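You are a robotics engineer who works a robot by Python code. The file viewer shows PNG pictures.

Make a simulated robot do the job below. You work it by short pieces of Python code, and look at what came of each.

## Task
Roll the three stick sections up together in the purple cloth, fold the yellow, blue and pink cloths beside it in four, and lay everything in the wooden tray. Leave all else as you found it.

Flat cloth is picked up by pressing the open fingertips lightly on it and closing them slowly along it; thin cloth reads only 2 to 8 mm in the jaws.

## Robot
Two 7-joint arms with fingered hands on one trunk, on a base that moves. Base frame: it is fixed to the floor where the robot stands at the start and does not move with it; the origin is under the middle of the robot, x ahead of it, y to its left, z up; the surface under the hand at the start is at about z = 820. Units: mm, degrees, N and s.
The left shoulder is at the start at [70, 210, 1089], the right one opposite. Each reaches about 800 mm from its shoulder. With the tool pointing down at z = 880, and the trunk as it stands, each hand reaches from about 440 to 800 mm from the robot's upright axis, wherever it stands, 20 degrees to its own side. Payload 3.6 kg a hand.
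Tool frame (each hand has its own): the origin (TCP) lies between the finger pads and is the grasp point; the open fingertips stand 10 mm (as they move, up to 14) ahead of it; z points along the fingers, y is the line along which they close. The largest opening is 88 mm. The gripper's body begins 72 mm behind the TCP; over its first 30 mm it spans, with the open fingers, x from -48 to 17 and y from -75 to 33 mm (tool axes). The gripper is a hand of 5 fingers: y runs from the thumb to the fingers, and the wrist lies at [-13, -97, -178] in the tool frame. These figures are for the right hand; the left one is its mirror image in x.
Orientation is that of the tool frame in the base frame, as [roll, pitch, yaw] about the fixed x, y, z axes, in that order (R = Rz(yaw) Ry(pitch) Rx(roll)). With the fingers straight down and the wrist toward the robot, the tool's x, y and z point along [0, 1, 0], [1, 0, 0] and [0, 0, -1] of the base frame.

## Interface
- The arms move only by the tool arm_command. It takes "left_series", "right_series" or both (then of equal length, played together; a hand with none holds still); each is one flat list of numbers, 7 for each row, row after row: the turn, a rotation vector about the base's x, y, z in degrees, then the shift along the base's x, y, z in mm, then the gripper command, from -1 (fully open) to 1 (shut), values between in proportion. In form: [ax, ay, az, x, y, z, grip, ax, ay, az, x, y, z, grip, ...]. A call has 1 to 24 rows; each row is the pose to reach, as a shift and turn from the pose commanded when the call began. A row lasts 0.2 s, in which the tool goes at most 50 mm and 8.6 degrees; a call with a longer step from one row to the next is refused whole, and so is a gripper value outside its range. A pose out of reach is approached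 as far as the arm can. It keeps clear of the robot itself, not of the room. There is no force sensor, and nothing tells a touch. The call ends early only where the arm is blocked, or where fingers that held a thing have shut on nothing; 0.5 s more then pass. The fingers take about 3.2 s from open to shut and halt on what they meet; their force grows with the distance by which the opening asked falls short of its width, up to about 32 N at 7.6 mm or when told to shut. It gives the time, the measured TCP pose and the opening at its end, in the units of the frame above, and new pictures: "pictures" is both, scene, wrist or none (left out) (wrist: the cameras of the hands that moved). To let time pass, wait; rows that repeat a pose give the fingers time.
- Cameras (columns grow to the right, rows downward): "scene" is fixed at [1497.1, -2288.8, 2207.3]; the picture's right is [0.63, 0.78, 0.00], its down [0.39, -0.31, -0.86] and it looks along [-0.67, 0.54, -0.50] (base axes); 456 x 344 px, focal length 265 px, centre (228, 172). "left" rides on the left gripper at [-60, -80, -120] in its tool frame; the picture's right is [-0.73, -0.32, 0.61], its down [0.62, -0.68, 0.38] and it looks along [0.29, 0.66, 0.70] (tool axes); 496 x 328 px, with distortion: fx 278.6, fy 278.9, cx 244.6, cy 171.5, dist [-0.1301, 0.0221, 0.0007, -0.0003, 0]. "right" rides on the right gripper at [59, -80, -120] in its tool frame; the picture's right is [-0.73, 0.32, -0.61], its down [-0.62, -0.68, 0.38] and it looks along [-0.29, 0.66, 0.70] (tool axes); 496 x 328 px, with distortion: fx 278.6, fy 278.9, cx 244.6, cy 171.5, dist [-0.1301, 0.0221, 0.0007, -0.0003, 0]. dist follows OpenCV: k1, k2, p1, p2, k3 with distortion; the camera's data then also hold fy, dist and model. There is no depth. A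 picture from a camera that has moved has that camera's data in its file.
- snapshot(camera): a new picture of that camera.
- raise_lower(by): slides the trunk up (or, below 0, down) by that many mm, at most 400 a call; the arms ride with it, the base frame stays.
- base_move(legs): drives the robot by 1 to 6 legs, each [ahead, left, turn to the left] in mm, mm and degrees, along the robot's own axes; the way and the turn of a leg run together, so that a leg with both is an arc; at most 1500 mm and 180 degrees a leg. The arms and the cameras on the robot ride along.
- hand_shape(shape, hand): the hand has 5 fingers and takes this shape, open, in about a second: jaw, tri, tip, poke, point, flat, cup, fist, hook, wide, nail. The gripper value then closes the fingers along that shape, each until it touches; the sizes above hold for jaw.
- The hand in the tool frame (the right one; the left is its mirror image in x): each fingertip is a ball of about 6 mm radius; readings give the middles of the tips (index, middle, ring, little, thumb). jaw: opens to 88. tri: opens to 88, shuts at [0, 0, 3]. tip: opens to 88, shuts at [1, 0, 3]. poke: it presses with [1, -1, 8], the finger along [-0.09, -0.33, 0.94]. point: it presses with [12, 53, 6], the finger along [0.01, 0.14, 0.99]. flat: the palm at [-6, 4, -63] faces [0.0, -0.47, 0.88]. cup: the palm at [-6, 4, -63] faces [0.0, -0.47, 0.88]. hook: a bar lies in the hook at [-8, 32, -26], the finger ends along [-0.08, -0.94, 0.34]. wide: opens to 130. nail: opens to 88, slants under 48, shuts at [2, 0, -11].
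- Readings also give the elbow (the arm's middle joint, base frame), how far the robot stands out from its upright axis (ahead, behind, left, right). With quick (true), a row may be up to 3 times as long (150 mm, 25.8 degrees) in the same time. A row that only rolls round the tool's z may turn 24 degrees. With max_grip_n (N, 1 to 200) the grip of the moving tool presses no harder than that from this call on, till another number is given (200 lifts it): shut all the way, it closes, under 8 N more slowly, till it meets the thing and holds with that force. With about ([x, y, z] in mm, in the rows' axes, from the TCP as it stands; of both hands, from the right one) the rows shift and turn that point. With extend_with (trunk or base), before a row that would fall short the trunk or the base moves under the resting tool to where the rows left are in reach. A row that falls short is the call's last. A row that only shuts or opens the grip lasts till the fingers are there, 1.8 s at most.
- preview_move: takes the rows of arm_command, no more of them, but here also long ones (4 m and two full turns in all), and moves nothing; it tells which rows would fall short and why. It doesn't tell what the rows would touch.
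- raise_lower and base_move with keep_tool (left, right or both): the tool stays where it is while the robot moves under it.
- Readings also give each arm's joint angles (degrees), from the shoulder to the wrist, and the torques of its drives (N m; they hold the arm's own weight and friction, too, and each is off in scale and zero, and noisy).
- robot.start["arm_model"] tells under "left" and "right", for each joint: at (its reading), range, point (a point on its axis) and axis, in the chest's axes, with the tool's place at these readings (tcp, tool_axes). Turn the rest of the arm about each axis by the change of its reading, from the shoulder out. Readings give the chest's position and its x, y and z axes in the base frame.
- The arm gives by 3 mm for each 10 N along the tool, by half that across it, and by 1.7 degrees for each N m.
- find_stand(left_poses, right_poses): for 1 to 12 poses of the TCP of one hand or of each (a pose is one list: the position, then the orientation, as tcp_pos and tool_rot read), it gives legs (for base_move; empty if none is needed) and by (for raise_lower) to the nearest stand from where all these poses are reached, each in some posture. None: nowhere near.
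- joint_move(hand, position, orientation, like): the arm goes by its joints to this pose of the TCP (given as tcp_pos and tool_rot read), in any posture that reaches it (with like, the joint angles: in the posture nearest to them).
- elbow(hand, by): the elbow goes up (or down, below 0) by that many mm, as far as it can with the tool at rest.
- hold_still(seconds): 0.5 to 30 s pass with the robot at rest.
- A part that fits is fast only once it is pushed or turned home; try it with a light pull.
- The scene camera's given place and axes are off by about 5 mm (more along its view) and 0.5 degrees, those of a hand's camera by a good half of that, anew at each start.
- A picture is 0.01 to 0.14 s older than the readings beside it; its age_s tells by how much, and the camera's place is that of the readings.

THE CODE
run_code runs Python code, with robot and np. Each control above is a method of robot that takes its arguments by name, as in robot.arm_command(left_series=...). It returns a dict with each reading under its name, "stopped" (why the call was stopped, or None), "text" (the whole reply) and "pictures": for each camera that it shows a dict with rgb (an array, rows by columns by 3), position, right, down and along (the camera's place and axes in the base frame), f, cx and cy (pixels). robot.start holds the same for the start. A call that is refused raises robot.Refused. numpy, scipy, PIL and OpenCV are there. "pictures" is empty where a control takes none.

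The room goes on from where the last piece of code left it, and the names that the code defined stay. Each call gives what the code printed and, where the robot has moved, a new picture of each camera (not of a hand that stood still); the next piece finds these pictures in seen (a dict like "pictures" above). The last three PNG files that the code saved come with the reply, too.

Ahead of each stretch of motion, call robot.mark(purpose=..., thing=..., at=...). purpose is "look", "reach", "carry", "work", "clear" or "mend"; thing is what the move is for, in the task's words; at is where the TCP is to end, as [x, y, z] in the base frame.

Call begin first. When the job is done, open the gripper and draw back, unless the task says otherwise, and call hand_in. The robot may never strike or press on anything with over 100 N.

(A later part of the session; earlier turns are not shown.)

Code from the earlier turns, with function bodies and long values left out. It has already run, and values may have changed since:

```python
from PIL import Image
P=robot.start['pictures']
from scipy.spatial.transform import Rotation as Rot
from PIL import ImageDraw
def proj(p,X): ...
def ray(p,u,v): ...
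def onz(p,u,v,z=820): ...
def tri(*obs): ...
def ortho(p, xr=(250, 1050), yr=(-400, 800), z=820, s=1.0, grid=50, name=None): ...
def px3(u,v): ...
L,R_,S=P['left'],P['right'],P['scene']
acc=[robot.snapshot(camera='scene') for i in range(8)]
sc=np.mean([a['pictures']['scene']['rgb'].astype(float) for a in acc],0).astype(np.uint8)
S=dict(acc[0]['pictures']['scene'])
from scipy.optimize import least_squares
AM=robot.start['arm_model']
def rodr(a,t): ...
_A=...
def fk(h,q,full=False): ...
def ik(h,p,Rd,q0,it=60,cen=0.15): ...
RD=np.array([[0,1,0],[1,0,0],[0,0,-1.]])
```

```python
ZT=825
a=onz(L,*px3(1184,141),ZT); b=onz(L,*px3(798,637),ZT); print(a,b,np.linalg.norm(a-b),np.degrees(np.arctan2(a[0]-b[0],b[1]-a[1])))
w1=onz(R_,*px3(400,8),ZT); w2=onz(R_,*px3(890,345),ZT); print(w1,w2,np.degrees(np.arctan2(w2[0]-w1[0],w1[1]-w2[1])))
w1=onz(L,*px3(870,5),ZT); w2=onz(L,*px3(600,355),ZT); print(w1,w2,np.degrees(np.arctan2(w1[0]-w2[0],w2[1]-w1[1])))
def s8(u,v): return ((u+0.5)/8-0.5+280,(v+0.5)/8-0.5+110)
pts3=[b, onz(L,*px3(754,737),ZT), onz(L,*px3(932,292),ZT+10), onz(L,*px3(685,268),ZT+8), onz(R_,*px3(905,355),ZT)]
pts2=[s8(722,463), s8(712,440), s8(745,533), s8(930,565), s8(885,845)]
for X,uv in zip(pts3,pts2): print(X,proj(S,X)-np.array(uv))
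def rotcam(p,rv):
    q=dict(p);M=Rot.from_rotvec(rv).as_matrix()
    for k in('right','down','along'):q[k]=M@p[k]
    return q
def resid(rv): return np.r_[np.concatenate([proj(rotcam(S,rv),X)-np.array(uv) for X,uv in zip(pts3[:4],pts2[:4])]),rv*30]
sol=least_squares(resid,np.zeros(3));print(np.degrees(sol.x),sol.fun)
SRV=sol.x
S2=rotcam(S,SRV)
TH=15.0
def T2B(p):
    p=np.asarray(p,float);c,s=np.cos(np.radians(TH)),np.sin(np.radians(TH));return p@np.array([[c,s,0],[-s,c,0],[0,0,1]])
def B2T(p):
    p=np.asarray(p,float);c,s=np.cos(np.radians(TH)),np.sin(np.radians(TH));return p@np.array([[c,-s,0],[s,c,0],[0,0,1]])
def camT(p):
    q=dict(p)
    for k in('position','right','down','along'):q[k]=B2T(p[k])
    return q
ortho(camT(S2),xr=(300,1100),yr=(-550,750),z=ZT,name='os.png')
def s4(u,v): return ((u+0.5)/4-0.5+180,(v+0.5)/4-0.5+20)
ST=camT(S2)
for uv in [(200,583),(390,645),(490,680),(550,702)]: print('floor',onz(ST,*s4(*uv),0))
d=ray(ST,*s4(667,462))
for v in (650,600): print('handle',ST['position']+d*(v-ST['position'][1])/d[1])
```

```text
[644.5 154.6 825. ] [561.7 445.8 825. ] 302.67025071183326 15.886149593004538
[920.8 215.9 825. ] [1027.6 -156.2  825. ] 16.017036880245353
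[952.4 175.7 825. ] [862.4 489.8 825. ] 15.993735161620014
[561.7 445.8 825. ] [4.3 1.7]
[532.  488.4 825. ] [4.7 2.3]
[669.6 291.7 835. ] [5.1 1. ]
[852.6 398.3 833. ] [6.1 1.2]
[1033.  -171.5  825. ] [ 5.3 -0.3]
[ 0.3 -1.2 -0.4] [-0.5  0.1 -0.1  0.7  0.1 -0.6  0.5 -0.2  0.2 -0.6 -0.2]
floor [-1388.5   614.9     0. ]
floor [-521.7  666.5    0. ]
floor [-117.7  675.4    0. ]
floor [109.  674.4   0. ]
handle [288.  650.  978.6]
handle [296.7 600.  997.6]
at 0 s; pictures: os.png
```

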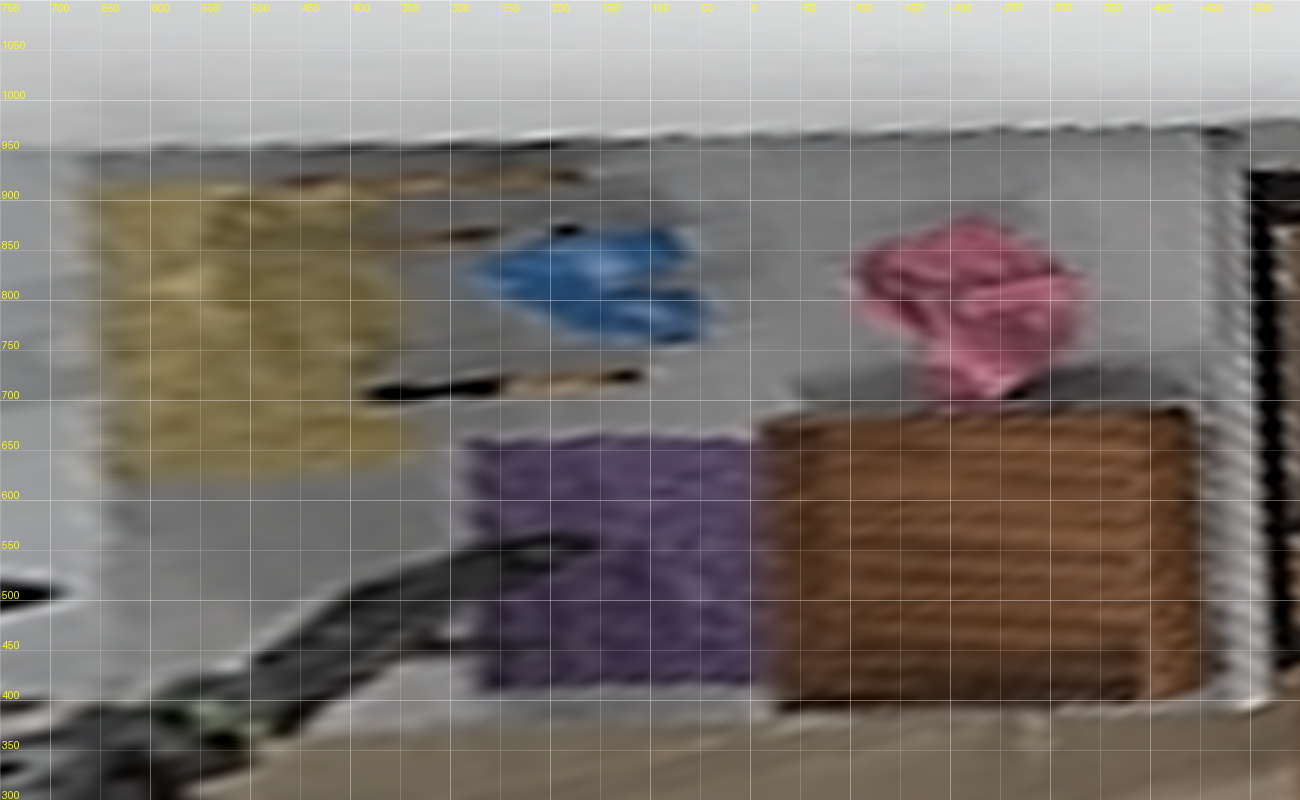

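```python
TH=16.0
def Rt(yaw=0,tilt=0,side=0):
    # tool orientation in table frame. tilt>0: top of hand leans along the thumb->finger direction (rolling forward); side: lean about the closing axis
    return Rot.from_euler('z',yaw,degrees=True).as_matrix()@Rot.from_euler('y',tilt,degrees=True).as_matrix()@Rot.from_euler('x',side,degrees=True).as_matrix()@RD
QL=[10,40,-50,100,0,-55,70]; QR=[10,40,-50,100,0,-55,70]
for dz in (50,150,250):
  print('trunk',dz)
  for x in (250,300,400,500,600,680,740):
    out=[]
    for h,y in (('left',110),('right',-110)):
        q,ep,er,el=ik(h,np.array([x,y,835-1089-dz]),RD,QL)
        out.append(f"{h[0]} e={ep:.0f},{er:.0f} q={q.round()} el={el.round()}")
    print(x,*out)
for dz in (50,150,250):
  for x in (300,400,500):
    print(dz,x,[(t,int(ik('left',np.array([x,90,840-1089-dz]),Rt(0,t),QL)[1])) for t in (-75,-60,-45,-30,0,15,30,45,60)])
```

```text
trunk 50
250 l e=97,15 q=[-45.  -7. -29. 144. -30. -80.   3.] el=[-128.  159. -232.] r e=96,15 q=[-45.  -7. -29. 144. -31. -80.   3.] el=[-128. -159. -232.]
300 l e=45,6 q=[-33. -22. -20. 144. -27. -81. -11.] el=[ -63.   83. -249.] r e=44,6 q=[-34. -23. -21. 144. -28. -81. -11.] el=[ -63.  -82. -247.]
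400 l e=1,0 q=[  83.   44. -113.  135.   29.  -81.  104.] el=[304. 402. -39.] r e=1,0 q=[  84.   43. -114.  135.   30.  -81.  105.] el=[ 308. -401.  -36.]
500 l e=0,0 q=[ 75.  42. -97. 115.  35. -73.  85.] el=[306. 392. -66.] r e=0,0 q=[ 76.  41. -98. 115.  35. -73.  85.] el=[ 308. -393.  -65.]
600 l e=0,0 q=[ 69.  33. -83.  91.  39. -67.  66.] el=[324. 352. -93.] r e=0,0 q=[ 69.  33. -84.  91.  39. -67.  66.] el=[ 325. -353.  -93.]
680 l e=0,0 q=[ 66.  20. -70.  64.  39. -62.  47.] el=[ 343.  289. -111.] r e=0,0 q=[ 66.  20. -71.  64.  39. -62.  47.] el=[ 344. -291. -111.]
740 l e=0,0 q=[ 71.   2. -58.  26.  39. -51.  25.] el=[363. 197. -86.] r e=0,0 q=[ 71.   2. -58.  26.  39. -51.  26.] el=[ 363. -198.  -86.]
trunk 150
250 l e=0,0 q=[-36.  19. -32. 140. -26. -71.  37.] el=[ -84.  292. -255.] r e=0,0 q=[-36.  17. -32. 140. -27. -71.  36.] el=[ -86. -289. -256.]
300 l e=0,0 q=[-25.  17. -30. 136. -19. -75.  34.] el=[ -35.  284. -280.] r e=0,0 q=[-26.  15. -29. 136. -20. -75.  32.] el=[ -39. -278. -281.]
400 l e=0,0 q=[ 16.  37. -56. 123.   1. -81.  63.] el=[ 155.  374. -244.] r e=1,0 q=[ 16.  36. -55. 123.   1. -81.  62.] el=[ 154. -374. -247.]
500 l e=0,0 q=[ 38.  35. -68. 104.  15. -72.  67.] el=[ 242.  365. -200.] r e=0,0 q=[ 39.  35. -68. 104.  15. -72.  67.] el=[ 243. -366. -201.]
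600 l e=0,0 q=[ 47.  25. -65.  79.  22. -62.  55.] el=[ 287.  316. -187.] r e=0,0 q=[ 47.  25. -65.  79.  22. -62.  55.] el=[ 288. -317. -188.]
680 l e=0,0 q=[ 55.  12. -60.  48.  28. -51.  40.] el=[ 325.  246. -164.] r e=0,0 q=[ 55.  11. -60.  48.  28. -51.  40.] el=[ 326. -248. -164.]
740 l e=32,1 q=[ 66.  -6. -83.   4.  65. -31.  21.] el=[ 345.  148. -118.] r e=32,1 q=[ 66.  -6. -83.   4.  63. -31.  22.] el=[ 345. -149. -117.]
trunk 250
250 l e=0,0 q=[-23.  31. -46. 120. -30. -63.  63.] el=[ -19.  350. -259.] r e=0,0 q=[-23.  31. -46. 120. -30. -63.  63.] el=[ -20. -349. -261.]
300 l e=0,0 q=[-14.  30. -46. 117. -22. -64.  60.] el=[  19.  344. -272.] r e=0,0 q=[-15.  29. -45. 117. -22. -64.  60.] el=[  18. -343. -274.]
400 l e=0,0 q=[  6.  29. -51. 105.  -9. -64.  60.] el=[ 114.  340. -275.] r e=0,0 q=[  5.  29. -51. 105.  -9. -64.  60.] el=[ 113. -340. -276.]
500 l e=0,0 q=[ 24.  25. -56.  86.   3. -58.  59.] el=[ 198.  319. -256.] r e=0,0 q=[ 24.  25. -56.  86.   3. -58.  59.] el=[ 198. -320. -257.]
600 l e=0,0 q=[ 39.  15. -59.  58.  13. -46.  51.] el=[ 269.  266. -226.] r e=0,0 q=[ 39.  15. -59.  58.  13. -47.  51.] el=[ 269. -267. -226.]
680 l e=24,1 q=[  57.   -6. -108.    4.   80.  -21.   29.] el=[ 315.  150. -173.] r e=24,1 q=[  57.   -6. -107.    3.   79.  -21.   30.] el=[ 315. -151. -173.]
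740 l e=79,3 q=[  58.   -2. -120.    9.   86.  -18.   37.] el=[ 320.  175. -173.] r e=80,3 q=[  58.   -2. -119.    9.   85.  -18.   38.] el=[ 319. -176. -174.]
50 300 [(-75, 0), (-60, 0), (-45, 0), (-30, 17), (0, 37), (15, 5), (30, 0), (45, 0), (60, 0)]
50 400 [(-75, 0), (-60, 0), (-45, 0), (-30, 0), (0, 0), (15, 0), (30, 0), (45, 0), (60, 0)]
50 500 [(-75, 0), (-60, 0), (-45, 0), (-30, 0), (0, 0), (15, 0), (30, 0), (45, 0), (60, 8)]
150 300 [(-75, 0), (-60, 0), (-45, 0), (-30, 0), (0, 0), (15, 4), (30, 0), (45, 0), (60, 0)]
150 400 [(-75, 0), (-60, 0), (-45, 0), (-30, 0), (0, 9), (15, 0), (30, 0), (45, 0), (60, 0)]
150 500 [(-75, 0), (-60, 0), (-45, 0), (-30, 0), (0, 0), (15, 0), (30, 0), (45, 0), (60, 11)]
250 300 [(-75, 16), (-60, 0), (-45, 0), (-30, 0), (0, 0), (15, 0), (30, 0), (45, 0), (60, 0)]
250 400 [(-75, 5), (-60, 0), (-45, 0), (-30, 0), (0, 0), (15, 0), (30, 0), (45, 0), (60, 0)]
250 500 [(-75, 11), (-60, 0), (-45, 0), (-30, 0), (0, 0), (15, 0), (30, 0), (45, 0), (60, 22)]
at 0 s; pictures: none, as the robot has not moved
```

```python
def chk(h,p,Rm,st=(220,60),dz=150,q0=None):
    q,ep,er,el=ik(h,np.array([p[0]-st[0],p[1]-st[1],p[2]-1089-dz]),Rm,QL if q0 is None else q0)
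    return f"{h} {p} err {ep:.0f},{er:.0f} q={q.round()} elbowT={(el+[st[0],st[1],1089+dz]).round()}"
for p,Rm in [([715,240,840],Rt()),([860,310,840],Rt()),([920,280,840],Rt()),([920,280,840],Rt(0,-15)),([470,140,840],Rt()),([470,200,840],Rt()),([415,230,840],Rt()),([620,390,1060],Rt()),([640,330,1060],Rt(0,-10))]:
    print(chk('left',p,Rm))
for p,Rm in [([415,40,840],Rt()),([620,-40,1080],Rt()),([640,0,1080],Rt(20,0))]:
    print(chk('right',p,Rm))
```

```text
left [715, 240, 840] err 0,0 q=[ 35.  46. -63. 108.  19. -65.  63.] elbowT=[ 431.  474. 1059.]
left [860, 310, 840] err 0,0 q=[ 48.  35. -58.  68.  37. -50.  35.] elbowT=[ 495.  425. 1074.]
left [920, 280, 840] err 0,0 q=[ 56.  19. -56.  41.  40. -44.  23.] elbowT=[ 545.  347. 1089.]
left [920, 280, 840] err 0,0 q=[ 47.  25. -53.  56.  19. -34.  41.] elbowT=[ 509.  378. 1055.]
left [470, 140, 840] err 0,0 q=[-38.   8. -33. 139. -32. -70.  29.] elbowT=[121. 296. 982.]
left [470, 200, 840] err 0,0 q=[-32.  32. -33. 143. -21. -73.  48.] elbowT=[167. 420. 999.]
left [415, 230, 840] err 23,3 q=[-35.  53. -44. 144. -30. -72.  70.] elbowT=[ 188.  502. 1064.]
left [620, 390, 1060] err 0,0 q=[ 14. 106. -23. 138.  63. -49.  58.] elbowT=[ 295.  567. 1319.]
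left [640, 330, 1060] err 3,0 q=[ 34.  85. -38. 144.  43. -68.  65.] elbowT=[ 333.  573. 1214.]
right [415, 40, 840] err 0,0 q=[-43.   5. -48. 134. -50. -69.  39.] elbowT=[  91. -157. 1002.]
right [620, -40, 1080] err 0,0 q=[ 124.   38. -119.  141.   63.  -73.  107.] elbowT=[ 508. -323. 1370.]
right [640, 0, 1080] err 0,0 q=[ 111.   40. -108.  134.   61.  -67.   82.] elbowT=[ 525. -329. 1322.]
at 0 s; pictures: none, as the robot has not moved
```

```python
ST_={}
def upd(r):
    for k,v in r.items():
        if k not in('text','pictures'): ST_[k]=v
    if r.get('stopped'): print('STOPPED:',r['stopped'])
    return r
upd(robot.start)
def leg_to(u,v,head=0):
    x,y,h=ST_['robot x, y, heading']
    tgt=T2B([u,v,0])[:2]-[x,y]; hr=np.radians(h)
    d=np.array([[np.cos(hr),np.sin(hr)],[-np.sin(hr),np.cos(hr)]])@tgt
    ph=np.radians(TH+head-h)
    if abs(ph)>1e-3:
        M=np.array([[np.sin(ph),-(1-np.cos(ph))],[1-np.cos(ph),np.sin(ph)]])/ph
        d=np.linalg.solve(M,d)
    return [float(d[0]),float(d[1]),float(np.degrees(ph))]
def mark(purpose,thing,pT): robot.mark(purpose=purpose,thing=thing,at=[float(round(x)) for x in T2B(pT)])
def stand():
    x,y,h=ST_['robot x, y, heading'];b=B2T([x,y,0]);return np.array([b[0],b[1],h-TH,ST_['chest position'][2]])
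def snap(c,n=1):
    ps=[robot.snapshot(camera=c)['pictures'][c] for i in range(n)]
    p=dict(ps[-1])
    if n>1:p['rgb']=np.mean([a['rgb'].astype(float) for a in ps],0).round().astype(np.uint8)
    if c=='scene':p=rotcam(p,SRV)
    return camT(p)
mark('reach','stick sections',[647,396,1205])
upd(robot.raise_lower(by=180))
H1={c:snap(c) for c in('left','right')}
r=upd(robot.base_move(legs=[leg_to(220,20)]))
print(r['text']);print(stand())
H2={c:snap(c) for c in('left','right')}
XR=(300,1050);YR=(-500,720)
ortho(H1['left'],XR,YR,ZT,name='a.png');ortho(H2['left'],XR,YR,ZT,name='b.png');ortho(H1['right'],XR,YR,ZT,name='c.png')
```

```text
time_s: 5.5
left_tcp_pos: [517.7, 553.6, 1205.9]
left_tool_rot: [-180.0, 0.3, 105.4]
left_gripper_width: 87.8
left_shape: jaw
left_fingertips: [[-4.7, 48.5, 2.0], [8.6, 50.2, 3.0], [22.7, 49.6, 0.0], [36.6, 48.1, -16.1], [0.1, -50.1, 0.9]]
left_joint angles: [-15.8, 87.2, 41.1, 123.8, 82.3, -81.0, 32.3]
left_joint torques: [4.81, 10.27, 5.45, -0.98, -0.27, 0.49, -0.09]
left_elbow: [158.0, 600.0, 1268.0]
right_tcp_pos: [774.7, 200.6, 1196.8]
right_tool_rot: [-179.9, 0.1, 105.7]
right_gripper_width: 87.8
right_shape: jaw
right_fingertips: [[4.8, 49.2, 2.1], [-9.8, 50.6, 3.4], [-22.7, 50.3, -0.1], [-35.9, 47.8, -16.5], [-0.4, -49.8, 0.9]]
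right_joint angles: [120.4, 21.4, -111.2, 93.2, -98.0, 67.0, -105.4]
right_joint torques: [12.88, 0.02, 5.65, -3.27, -0.45, -0.11, -0.13]
right_elbow: [607.0, -120.0, 1410.0]
trunk travel left (down, up): [-806.0, 134.0]
robot x, y, heading: [207.1, 76.2, 15.4]
stands out: [640.0, 270.0, 580.0, 370.0]
chest position: [210.4, 78.6, 1269.7]
chest axes: [[0.9628, 0.2703, -0.0017], [-0.2703, 0.9628, -0.0011], [0.0014, 0.0015, 1.0]]
[ 220.1   16.2   -0.6 1269.7]
at 5 s; pictures: scene, right, left, a.png, b.png, c.png
```

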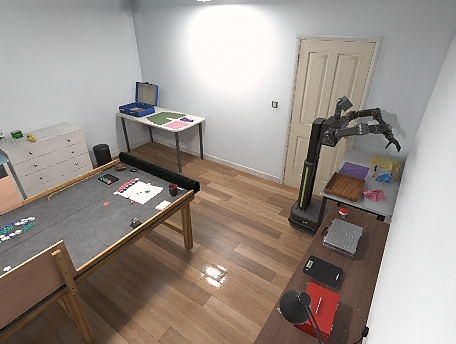

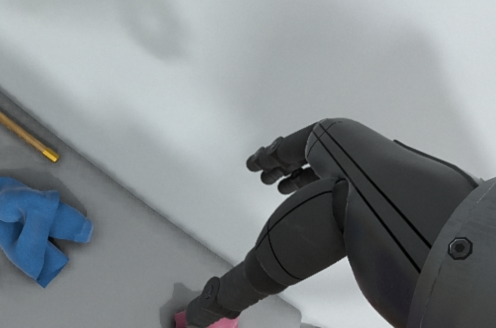

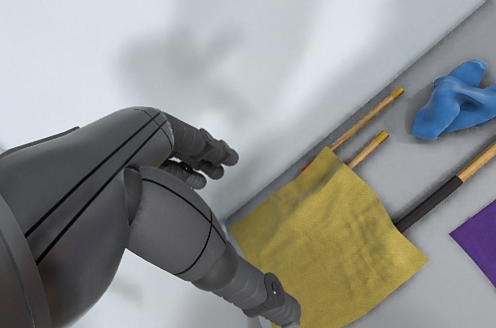

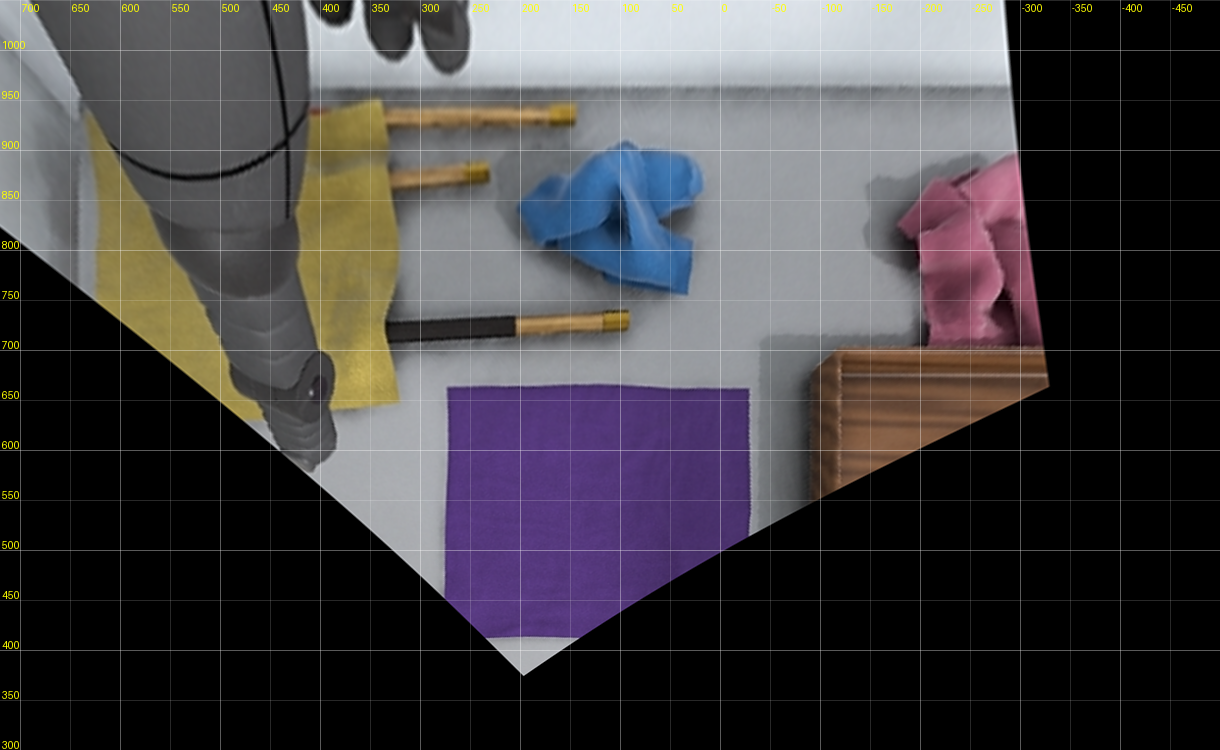

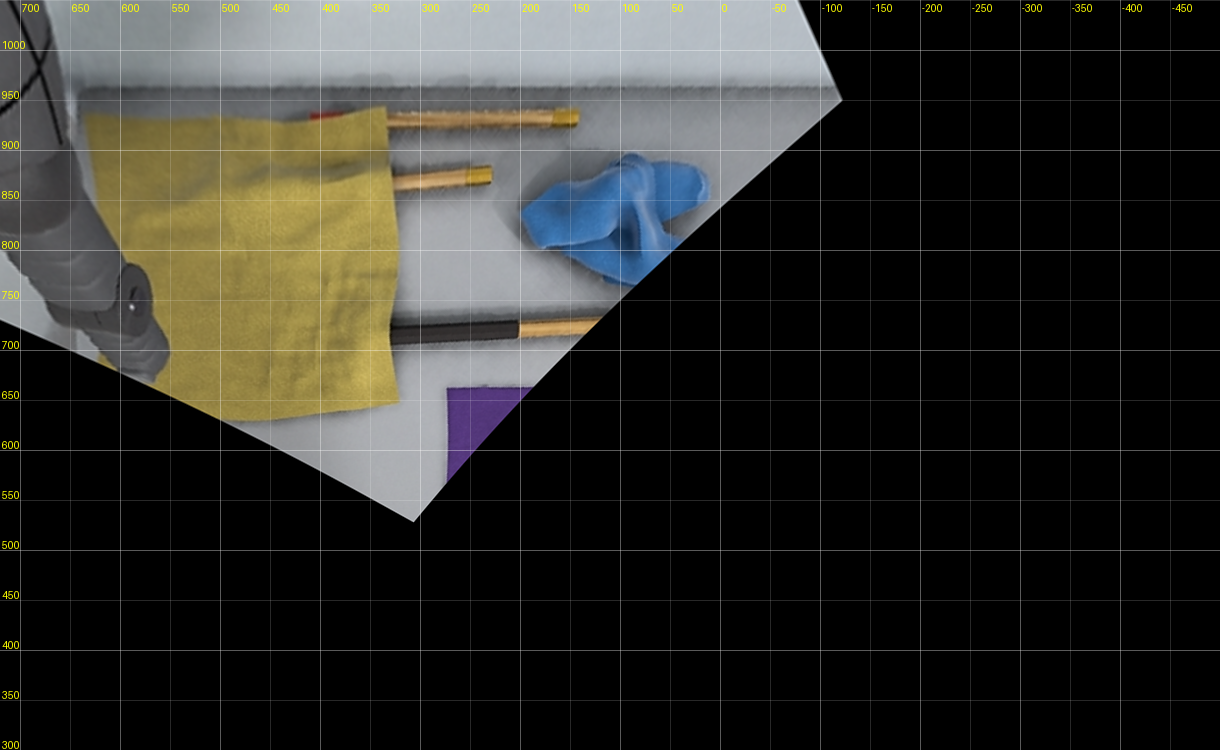

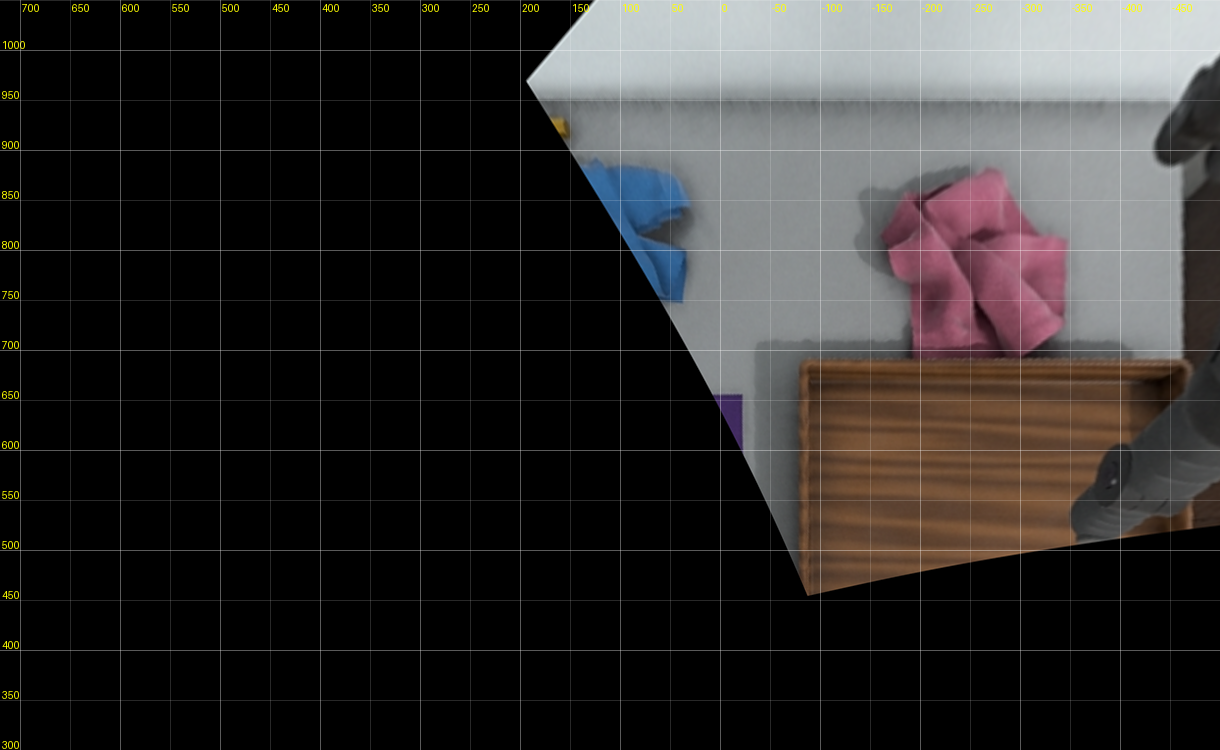

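```python
H0={c:camT(P[c]) for c in('left','right')}
def patch(p,c,half=25,s=6,z=None):
    return ortho(p,(c[0]-half,c[0]+half),(c[1]-half,c[1]+half),ZT if z is None else z,s=s,grid=0)
def sheet(items,name,half=25,s=5,cols=5,step=10):
    n=len(items);W=int(2*half*s);im=Image.new('RGB',(W*min(cols,n),W*((n+cols-1)//cols)))
    for i,(lab,p,c,z) in enumerate(items):
        t=patch(p,c,half,s,z);d=ImageDraw.Draw(t,'RGBA')
        for k in range(-int(half//step)*step,half+1,step):
            d.line([(W/2+k*s,0),(W/2+k*s,W)],fill=(255,255,255,130 if k==0 else 50));d.line([(0,W/2+k*s),(W,W/2+k*s)],fill=(255,255,255,130 if k==0 else 50))
        d.text((2,2),f'{lab} {c}',fill=(255,255,0,255));im.paste(t,((i%cols)*W,(i//cols)*W))
    im.save(name)
V={'L0':H0['left'],'L1':H1['left'],'L2':H2['left'],'R0':H0['right'],'R1':H1['right'],'R2':H2['right']}
F={'pr':((660,-25),825,['L0','L1','R0','R1']),'pl':((663,273),825,['L0','L1','L2']),'bc':((752,35),828,['L0','L1','R0','R1','R2']),'yc':((648,322),825,['L0','L1','L2']),'f3':((925,150),833,['L0','L1','L2','R1','R2'])}
items=[(k+v,V[v],c,z) for k,(c,z,vs) in F.items() for v in vs]
sheet(items,'a.png')
Image.fromarray(H2['left']['rgb']).crop((150,110,330,328)).resize((900,1090),Image.BICUBIC).save('b.png')
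```

```text
at 5 s; pictures: a.png, b.png
```

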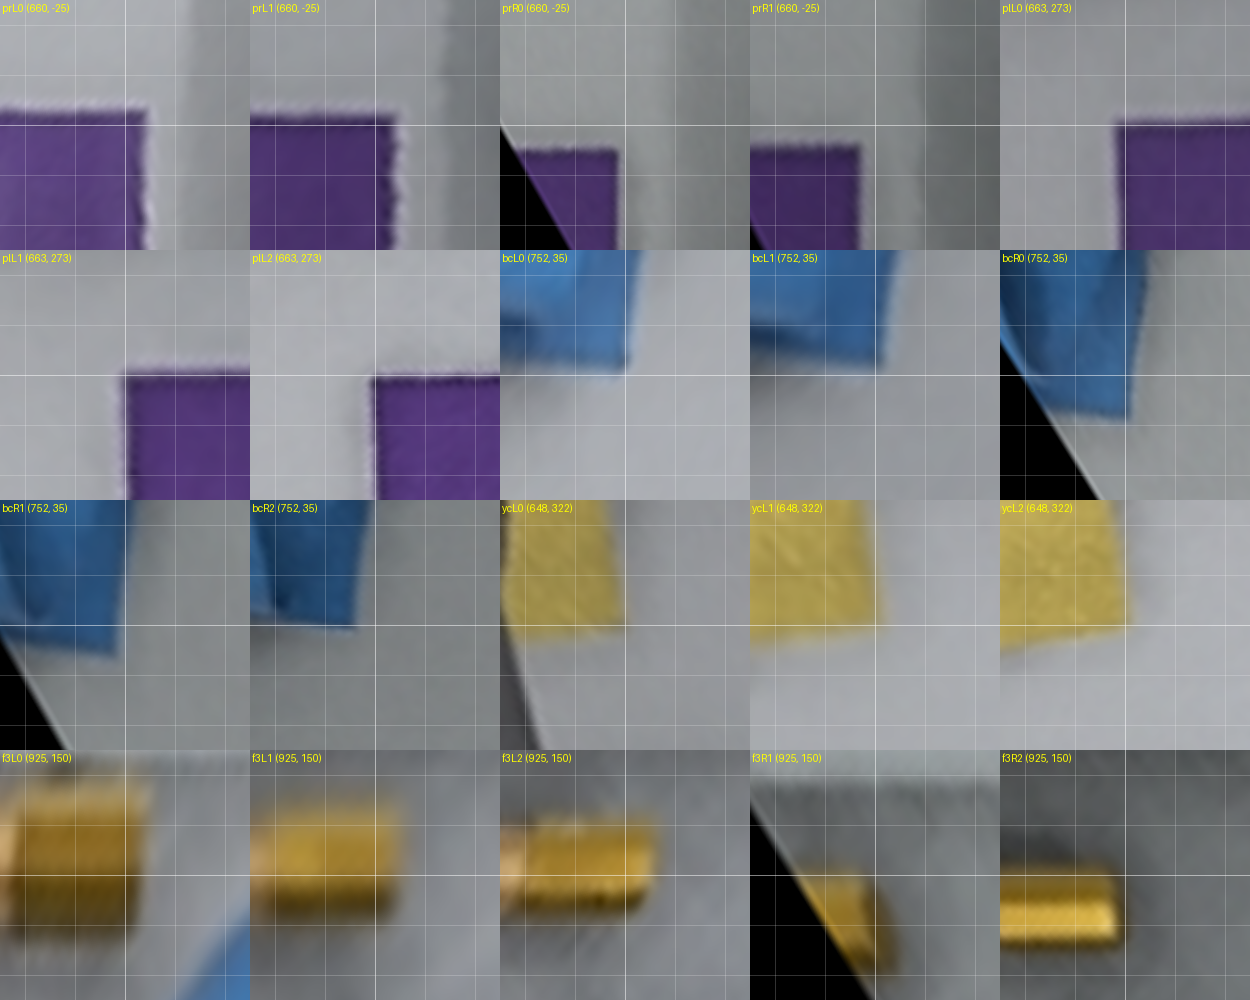

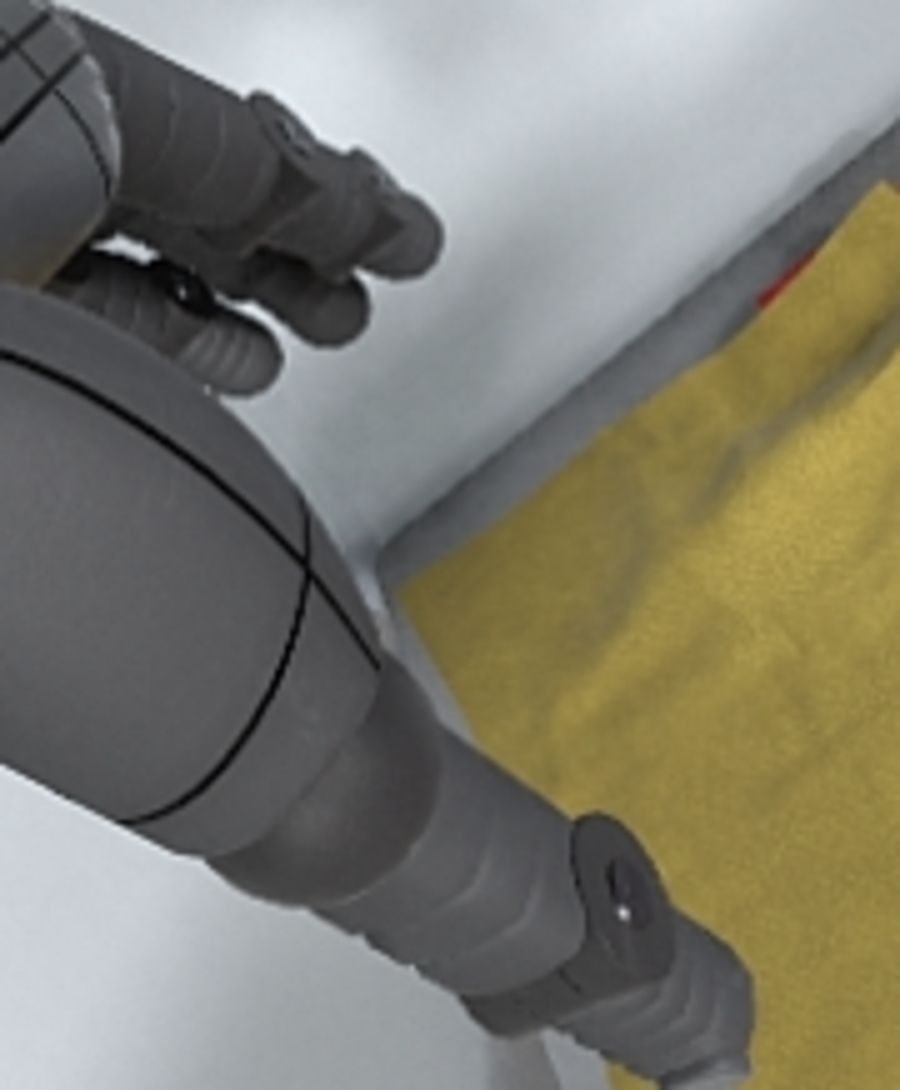

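```python
def pose(h):
    return B2T(ST_[h+'_tcp_pos']), Rot.from_euler('z',-TH,degrees=True).as_matrix()@Rot.from_euler('xyz',ST_[h+'_tool_rot'],degrees=True).as_matrix()
def tips(h):
    p,Rm=pose(h);return p+np.array(ST_[h+'_fingertips'])@Rm.T
ims=[]
for h,box in(('left',(170,120,260,210)),('right',(230,120,320,210))):
    p=snap(h,6);im=Image.fromarray(p['rgb']).crop(box).resize((720,720),Image.BICUBIC).point(lambda x:min(255,x*1.6));d=ImageDraw.Draw(im)
    for t in tips(h):
        uv=proj(p,t);r=6*p['f']/((t-p['position'])@p['along'])*8;c=(uv+0.5-box[:2])*8;print(h,uv,c)
        d.ellipse([c[0]-r,c[1]-r,c[0]+r,c[1]+r],outline=(255,0,0))
    ims.append(np.array(im))
Image.fromarray(np.hstack(ims)).save('a.png')
```

```text
left [234.4 162.7] [519.5 345.6]
left [220.8 173.9] [410.2 435.1]
left [203.9 185.5] [275.4 527.7]
left [173.4 191.3] [ 31.1 574.1]
left [290.6 313.1] [ 968.8 1548.6]
right [256.8 162.2] [218.1 341.9]
right [271.3 175.1] [334.2 444.9]
right [287.5 185.1] [463.8 524.6]
right [317.5 191.2] [704.2 573.6]
right [201.5 313.6] [-224.3 1553.1]
at 5 s; pictures: a.png
```

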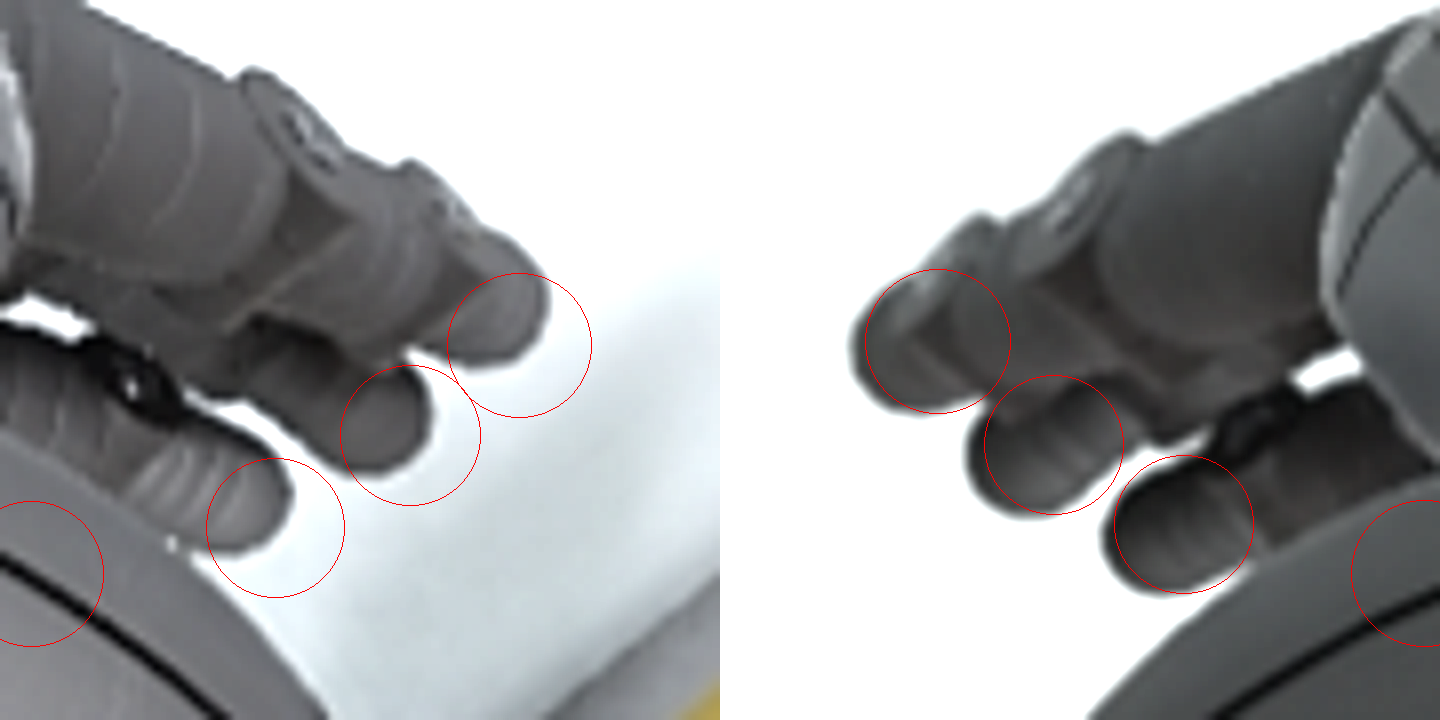

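```python
def corr(p,c):
    q=dict(p);A=np.stack([p['right'],p['down'],p['along']],1)
    q['position']=p['position']+A@c[:3];A2=A@Rot.from_rotvec(np.radians(c[3:])).as_matrix()
    q['right'],q['down'],q['along']=A2.T
    return q
picks={'prL0':(147,110),'prL1':(398,115),'prR0':(618,148),'prR1':(861,144),'plL0':(1115,121),'plL1':(123,372),'plL2':(371,376),'bcL0':(628,371),'bcL1':(884,372),'bcR0':(1130,420),'bcR1':(116,657),'bcR2':(355,629),'ycL0':(627,632),'ycL1':(885,630),'ycL2':(1133,626),'f3L0':(143,865),'f3L1':(400,862),'f3L2':(653,866),'f3R2':(1118,908)}
OBS=[]
for lab,p,c,z in items:
    if lab in picks:
        a,b=picks[lab];X=np.array([c[0]-((b%250)-125)/5,c[1]-((a%250)-125)/5,z]);OBS.append((lab[:2],'left' if lab[2]=='L' else 'right',p,proj(p,X)))
TIPO=[]
for h,off in(('left',(-4.8,-4.8)),('right',(-1.8,0.4))):
    p=snap(h)
    for t in tips(h)[:3]:TIPO.append((h,p,t,proj(p,t)+off))
names=list(F)
def res(x):
    C={'left':x[:6],'right':x[6:12]};zt=x[12];pts=dict(zip(names,x[13:].reshape(-1,3)));r=[]
    for n,h,p,uv in OBS:r+=list((proj(corr(p,C[h]),pts[n])-uv)/0.7)
    for h,p,t,uv in TIPO:r+=list((proj(corr(p,C[h]),t)-uv)/1.0)
    for h in C:r+=list(C[h][:3]/3)+list(C[h][3:]/0.35)
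    for n in('pr','pl','yc'):r.append((pts[n][2]-zt)/0.7)
    r.append((pts['f3'][2]-zt-6)/2)
    return r
x0=np.r_[np.zeros(12),825,np.concatenate([[*F[n][0],F[n][1]] for n in names])]
sol=least_squares(res,x0);print(sol.x[:6].round(2),sol.x[6:12].round(2),sol.x[12],sol.x[13:].reshape(-1,3));print(sol.fun.round(1))
print(np.sqrt(np.diag(np.linalg.inv(sol.jac.T@sol.jac)))[:13])
CAL={'left':sol.x[:6],'right':sol.x[6:12]}
```

```text
[ 3.3  1.9  2.8 -0.4 -0.1  0.2] [ 0.3 -0.7 -1.1 -0.1  0.3  0. ] 822.2391126398597 [[658.2 -23.5 822.1]
 [659.5 277.2 822.4]
 [752.1  37.3 819.1]
 [643.7 323.7 822.2]
 [921.4 150.2 828.9]]
[ 0.3 -0.1 -0.  -0.2 -0.2 -0.3  0.1  0.   0.4  0.2  0.2  0.1 -0.3 -0.3  0.3  0.6 -0.3 -0.  -0.  -0.4  0.4 -0.2  0.1  0.6 -0.2 -0.3 -0.1 -0.1  0.1  0.5 -0.2
 -0.2  0.3  0.2 -0.5  0.3  0.2  0.4  0.1 -0.4  0.1 -0.  -0.   0.2 -0.   0.1 -0.1 -0.  -0.2 -0.1  1.1  0.6  0.9 -1.3 -0.3  0.7  0.1 -0.2 -0.4 -0.3  0.8  0.1
 -0.2  0.2 -0.1  0.3]
[0.8 0.7 2.  0.2 0.2 0.1 0.9 0.8 2.1 0.2 0.2 0.2 1.9]
at 5 s; pictures: none, as the robot has not moved
```

```python
from scipy.interpolate import PchipInterpolator
ZT=822
_snap0=snap
def snap(c,n=3):
    p=_snap0(c,n)
    return corr(p,CAL[c]) if c in CAL else p
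for k in V:V[k]=corr(V[k],CAL['left' if k[0]=='L' else 'right'])
CMD={}
GW={'left':88.,'right':88.}; WMAX={'left':88.,'right':88.}
def sync(*hs):
    for h in hs or('left','right'):CMD[h]=pose(h)
sync()
RZ=Rot.from_euler('z',TH,degrees=True).as_matrix()
def K(p=None,R=None,w=None): return dict(p=p,R=R,w=w)
def plan(L=None,R=None,v=200,om=36,ns=None,lin=False):
    hs={h:k for h,k in(('left',L),('right',R)) if k}
    nk=len(next(iter(hs.values())));keys={}
    for h,ks in hs.items():
        cur=[np.array(CMD[h][0],float),CMD[h][1],GW[h]];seq=[list(cur)]
        for k in ks:
            cur=[np.array(k['p'],float) if k['p'] is not None else cur[0],k['R'] if k['R'] is not None else cur[1],k['w'] if k['w'] is not None else cur[2]];seq.append(list(cur))
        keys[h]=seq
    vs=np.broadcast_to(v,nk)
    n=[]
    for i in range(nk):
        m=1
        for h,s in keys.items():
            m=max(m,np.linalg.norm(s[i+1][0]-s[i][0])/(vs[i]*0.2),np.degrees(Rot.from_matrix(s[i+1][1]@s[i][1].T).magnitude())/(om*0.2))
        n.append(int(np.ceil(m-1e-6)) if ns is None or not ns[i] else max(ns[i],1))
    for it in range(40):
        t=np.r_[0,np.cumsum(n)];out={};bad=set()
        for h,s in keys.items():
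            tt=np.arange(t[-1]+1);Ps=np.array([a[0] for a in s])
            Pp=np.stack([np.interp(tt,t,Ps[:,j]) for j in range(3)],1) if lin or nk==1 else PchipInterpolator(t,Ps)(tt)
            Rs=[s[0][1]];W=[s[0][2]]
            for i in range(nk):
                rv=Rot.from_matrix(s[i+1][1]@s[i][1].T).as_rotvec()
                for j in range(1,n[i]+1):
                    Rs.append(Rot.from_rotvec(rv*j/n[i]).as_matrix()@s[i][1]);W.append(s[i+1][2] if not lin else s[i][2]+(s[i+1][2]-s[i][2])*j/n[i])
                    k=len(Rs)-1
                    if np.linalg.norm(Pp[k]-Pp[k-1])>49.5 or np.degrees(np.linalg.norm(rv))/n[i]>8.5:bad.add(i)
            out[h]=[(Pp[k],Rs[k],W[k]) for k in range(1,len(Rs))]
        if not bad:return out
        for i in bad:n[i]+=1
def series(h,rows):
    p0,R0=CMD[h];o=[]
    for p,Rm,w in rows:
        o+=list(RZ@np.degrees(Rot.from_matrix(Rm@R0.T).as_rotvec()))+list(RZ@(p-p0))+[float(np.clip(1-2*w/WMAX[h],-1,1))]
    return [float(x) for x in o]
def rep(*hs):
    for h in hs or('left','right'):
        p,Rm=pose(h);print(h,'T',p,'cmd-meas',CMD[h][0]-p,'dR %.1f'%np.degrees(Rot.from_matrix(Rm@CMD[h][1].T).magnitude()),'w',ST_[h+'_gripper_width'],'q',np.round(ST_[h+'_joint angles']),'el',B2T(ST_[h+'_elbow']).round())
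def play(out,quiet=False,**kw):
    N=len(next(iter(out.values())));nc=int(np.ceil(N/24));b=np.linspace(0,N,nc+1).round().astype(int)
    for a,e in zip(b[:-1],b[1:]):
        r=robot.arm_command(**{h+'_series':series(h,rows[a:e]) for h,rows in out.items()},**kw);upd(r)
        for h,rows in out.items():CMD[h]=(rows[e-1][0],rows[e-1][1]);GW[h]=rows[e-1][2]
        extra=[l for l in r['text'].split('\n') if l.split(':')[0] not in ST_]
        if extra:print('NOTE',extra)
        if r['stopped'] or extra and any('short' in l for l in extra):
            sync(*out);rep(*out);raise RuntimeError('stopped: '+str(r['stopped']))
    if not quiet:print('t',ST_['time_s'],'rows',N);rep(*out)
def go(L=None,R=None,v=200,om=36,ns=None,lin=False,quiet=False,**kw): play(plan(L,R,v,om,ns,lin),quiet,**kw)
def prev(L=None,R=None,**kw):
    out=plan(L,R,**kw);N=len(next(iter(out.values())));idx=np.unique(np.linspace(0,N-1,min(N,24)).round().astype(int))
    print(N,'rows:',robot.preview_move(**{h+'_series':series(h,[rows[i] for i in idx]) for h,rows in out.items()})['text'].split('\nleft fingertips')[0].split('\nright fingertips')[0])
def eul(Rm): return [float(x) for x in Rot.from_matrix(RZ@Rm).as_euler('xyz',degrees=True)]
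def ikT(h,p,Rm,q0=None):
    cp=B2T(ST_['chest position']);A=np.array(ST_['chest axes']);A=B2T(A).T
    q,ep,er,el=ik(h,A.T@(np.array(p)-cp),A.T@Rm,QL if q0 is None else q0);return q,ep,er,cp+A@el
def jmove(h,p,Rm,like=None):
    if like is None:like=ikT(h,p,Rm)[0]
    upd(robot.joint_move(hand=h,position=[float(x) for x in T2B(p)],orientation=eul(Rm),like=[float(x) for x in like]));CMD[h]=(np.array(p,float),Rm);rep(h)
ortho(V['L2'],(680,990),(80,460),829,s=3,grid=20,name='a.png');ortho(V['L1'],(680,990),(80,460),829,s=3,grid=20,name='b.png')
for p in ([660,300,1000],[680,240,960],[712,230,900]):print(ikT('left',p,Rt()))
for p in ([600,20,1060],[620,-20,1040]):print(ikT('right',p,Rt(15,-10)))
```

```text
(array([ 34.4,  77.6, -50.2, 131.6,  41. , -64.1,  59.5]), np.float64(1.3923737144427707e-13), np.float64(9.589691100132707e-15), array([ 359.3,  520.4, 1208. ]))
(array([ 46.3,  64.3, -68. , 126.8,  31.1, -69.3,  67.4]), np.float64(4.43961293735052e-13), np.float64(5.12691352430987e-14), array([ 415.2,  490.2, 1169.3]))
(array([ 37.1,  54.6, -62.6, 113.7,  24.5, -64.7,  62.5]), np.float64(3.1776437161565096e-13), np.float64(1.324197957278042e-14), array([ 424.3,  460.5, 1119.6]))
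(array([ 113.3,   15.5, -120.8,  139.8,   40.3,  -77.3,  122.8]), np.float64(2.661587837170738e-13), np.float64(2.6635099367052968e-14), array([ 573.3, -253.8, 1376. ]))
(array([  99.5,   30.8, -116.4,  140.4,   30.6,  -79.6,  107.6]), np.float64(9.871175158657624e-14), np.float64(5.570983047036111e-14), array([ 564.4, -330.9, 1303. ]))
at 5 s; pictures: a.png, b.png
```

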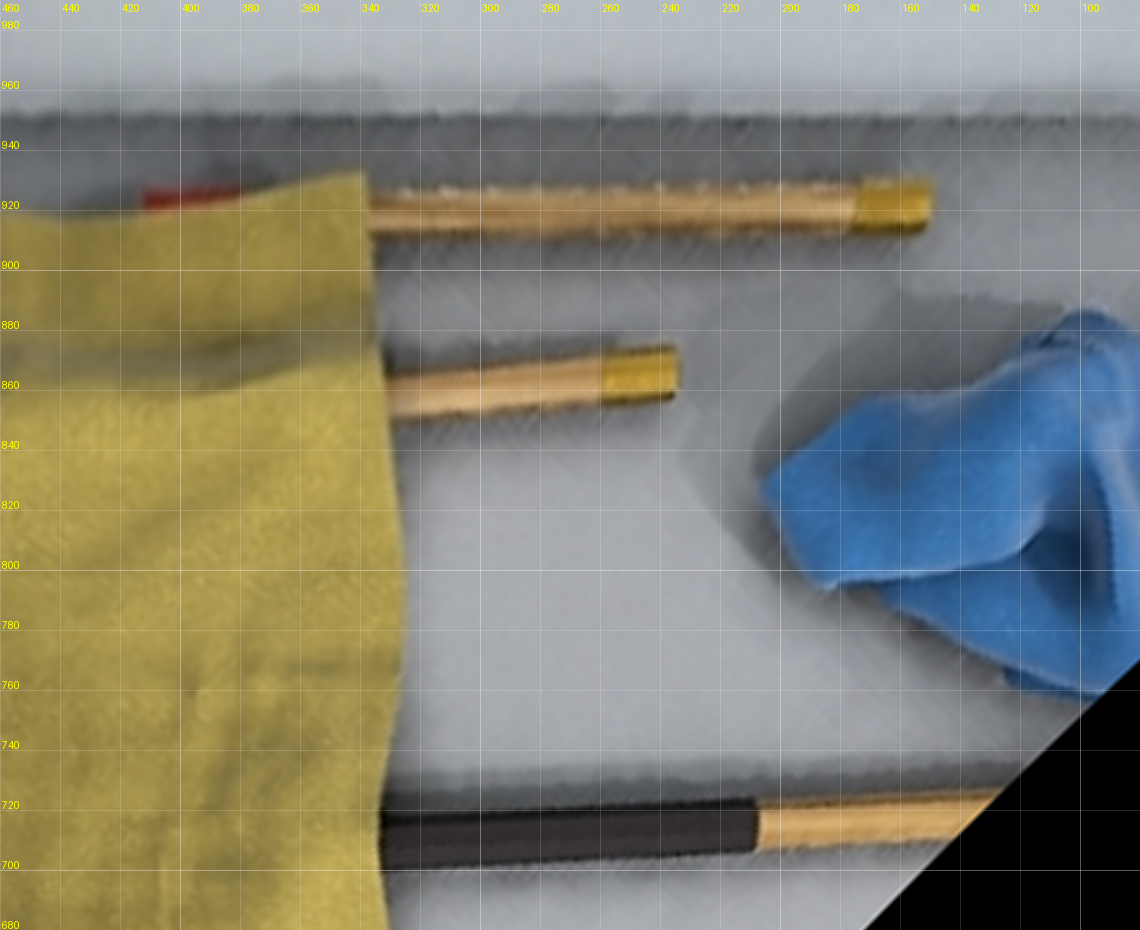

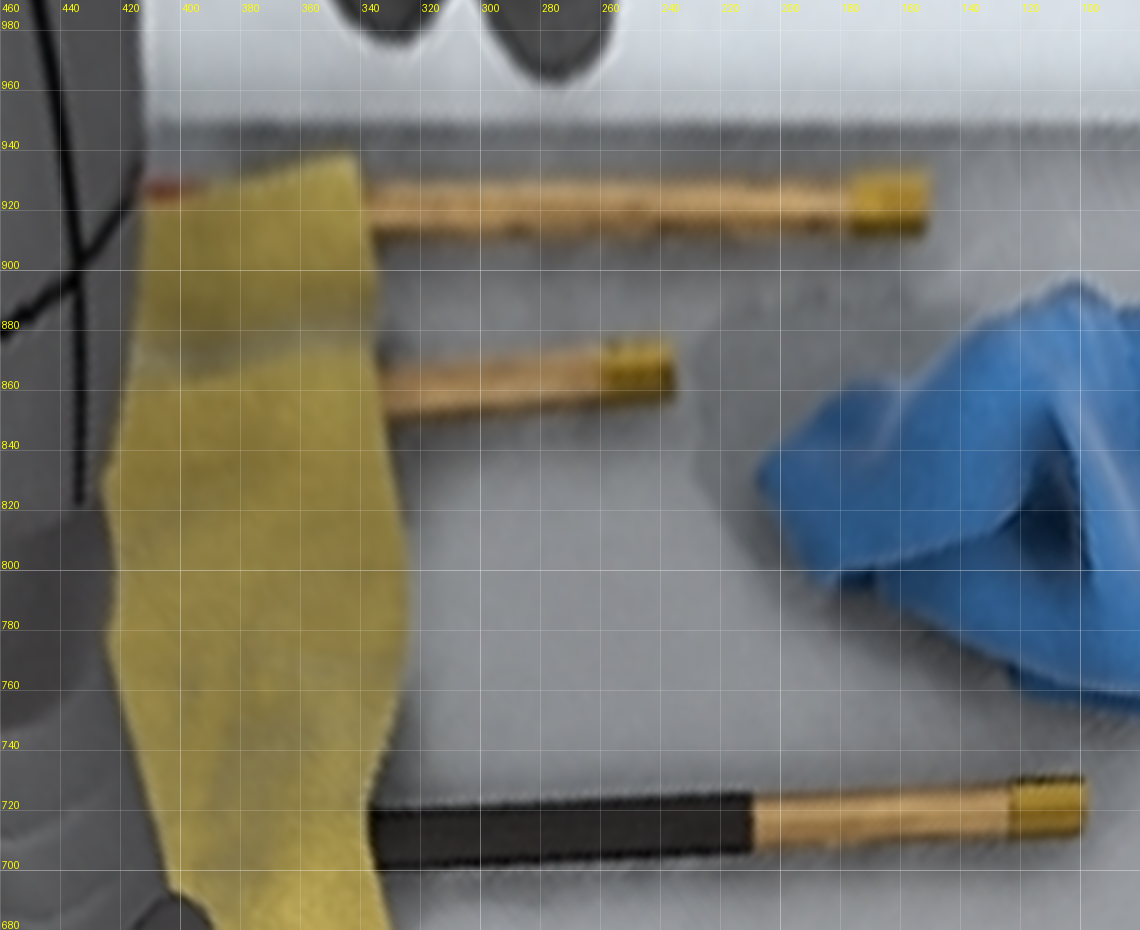

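```python
mark('reach','stick section with the black grip',[715,229,830])
jmove('left',[712,231,940],Rt(2.7))
go(L=[K([715,229,870],Rt(2.7),46)],v=120)
print(ST_['left_fingertips']);print(tips('left'))
p=snap('left');V['L3']=p
ortho(p,(560,990),(0,460),829,s=2.5,grid=20,name='a.png')
```

```text
left T [712.  230.8 939.9] cmd-meas [0.  0.2 0.1] dR 0.1 w 87.8 q [ 46.  58. -68. 119.  29. -71.  68.] el [ 436.  470. 1148.]
t 10.2 rows 3
left T [714.8 228.8 869.9] cmd-meas [0.2 0.2 0.1] dR 0.3 w 47.0 q [ 40.  53. -70. 110.  21. -63.  70.] el [ 433.  454. 1117.]
[[-6.0, 28.8, 3.9], [9.2, 30.4, 2.0], [22.7, 30.3, -0.5], [36.1, 31.3, -10.3], [-0.7, -28.1, 3.0]]
[[743.8 224.3 865.9]
 [744.7 239.5 867.8]
 [743.9 253.  870.4]
 [744.3 266.4 880.2]
 [686.7 226.8 867. ]]
at 10 s; pictures: scene, left, a.png
```

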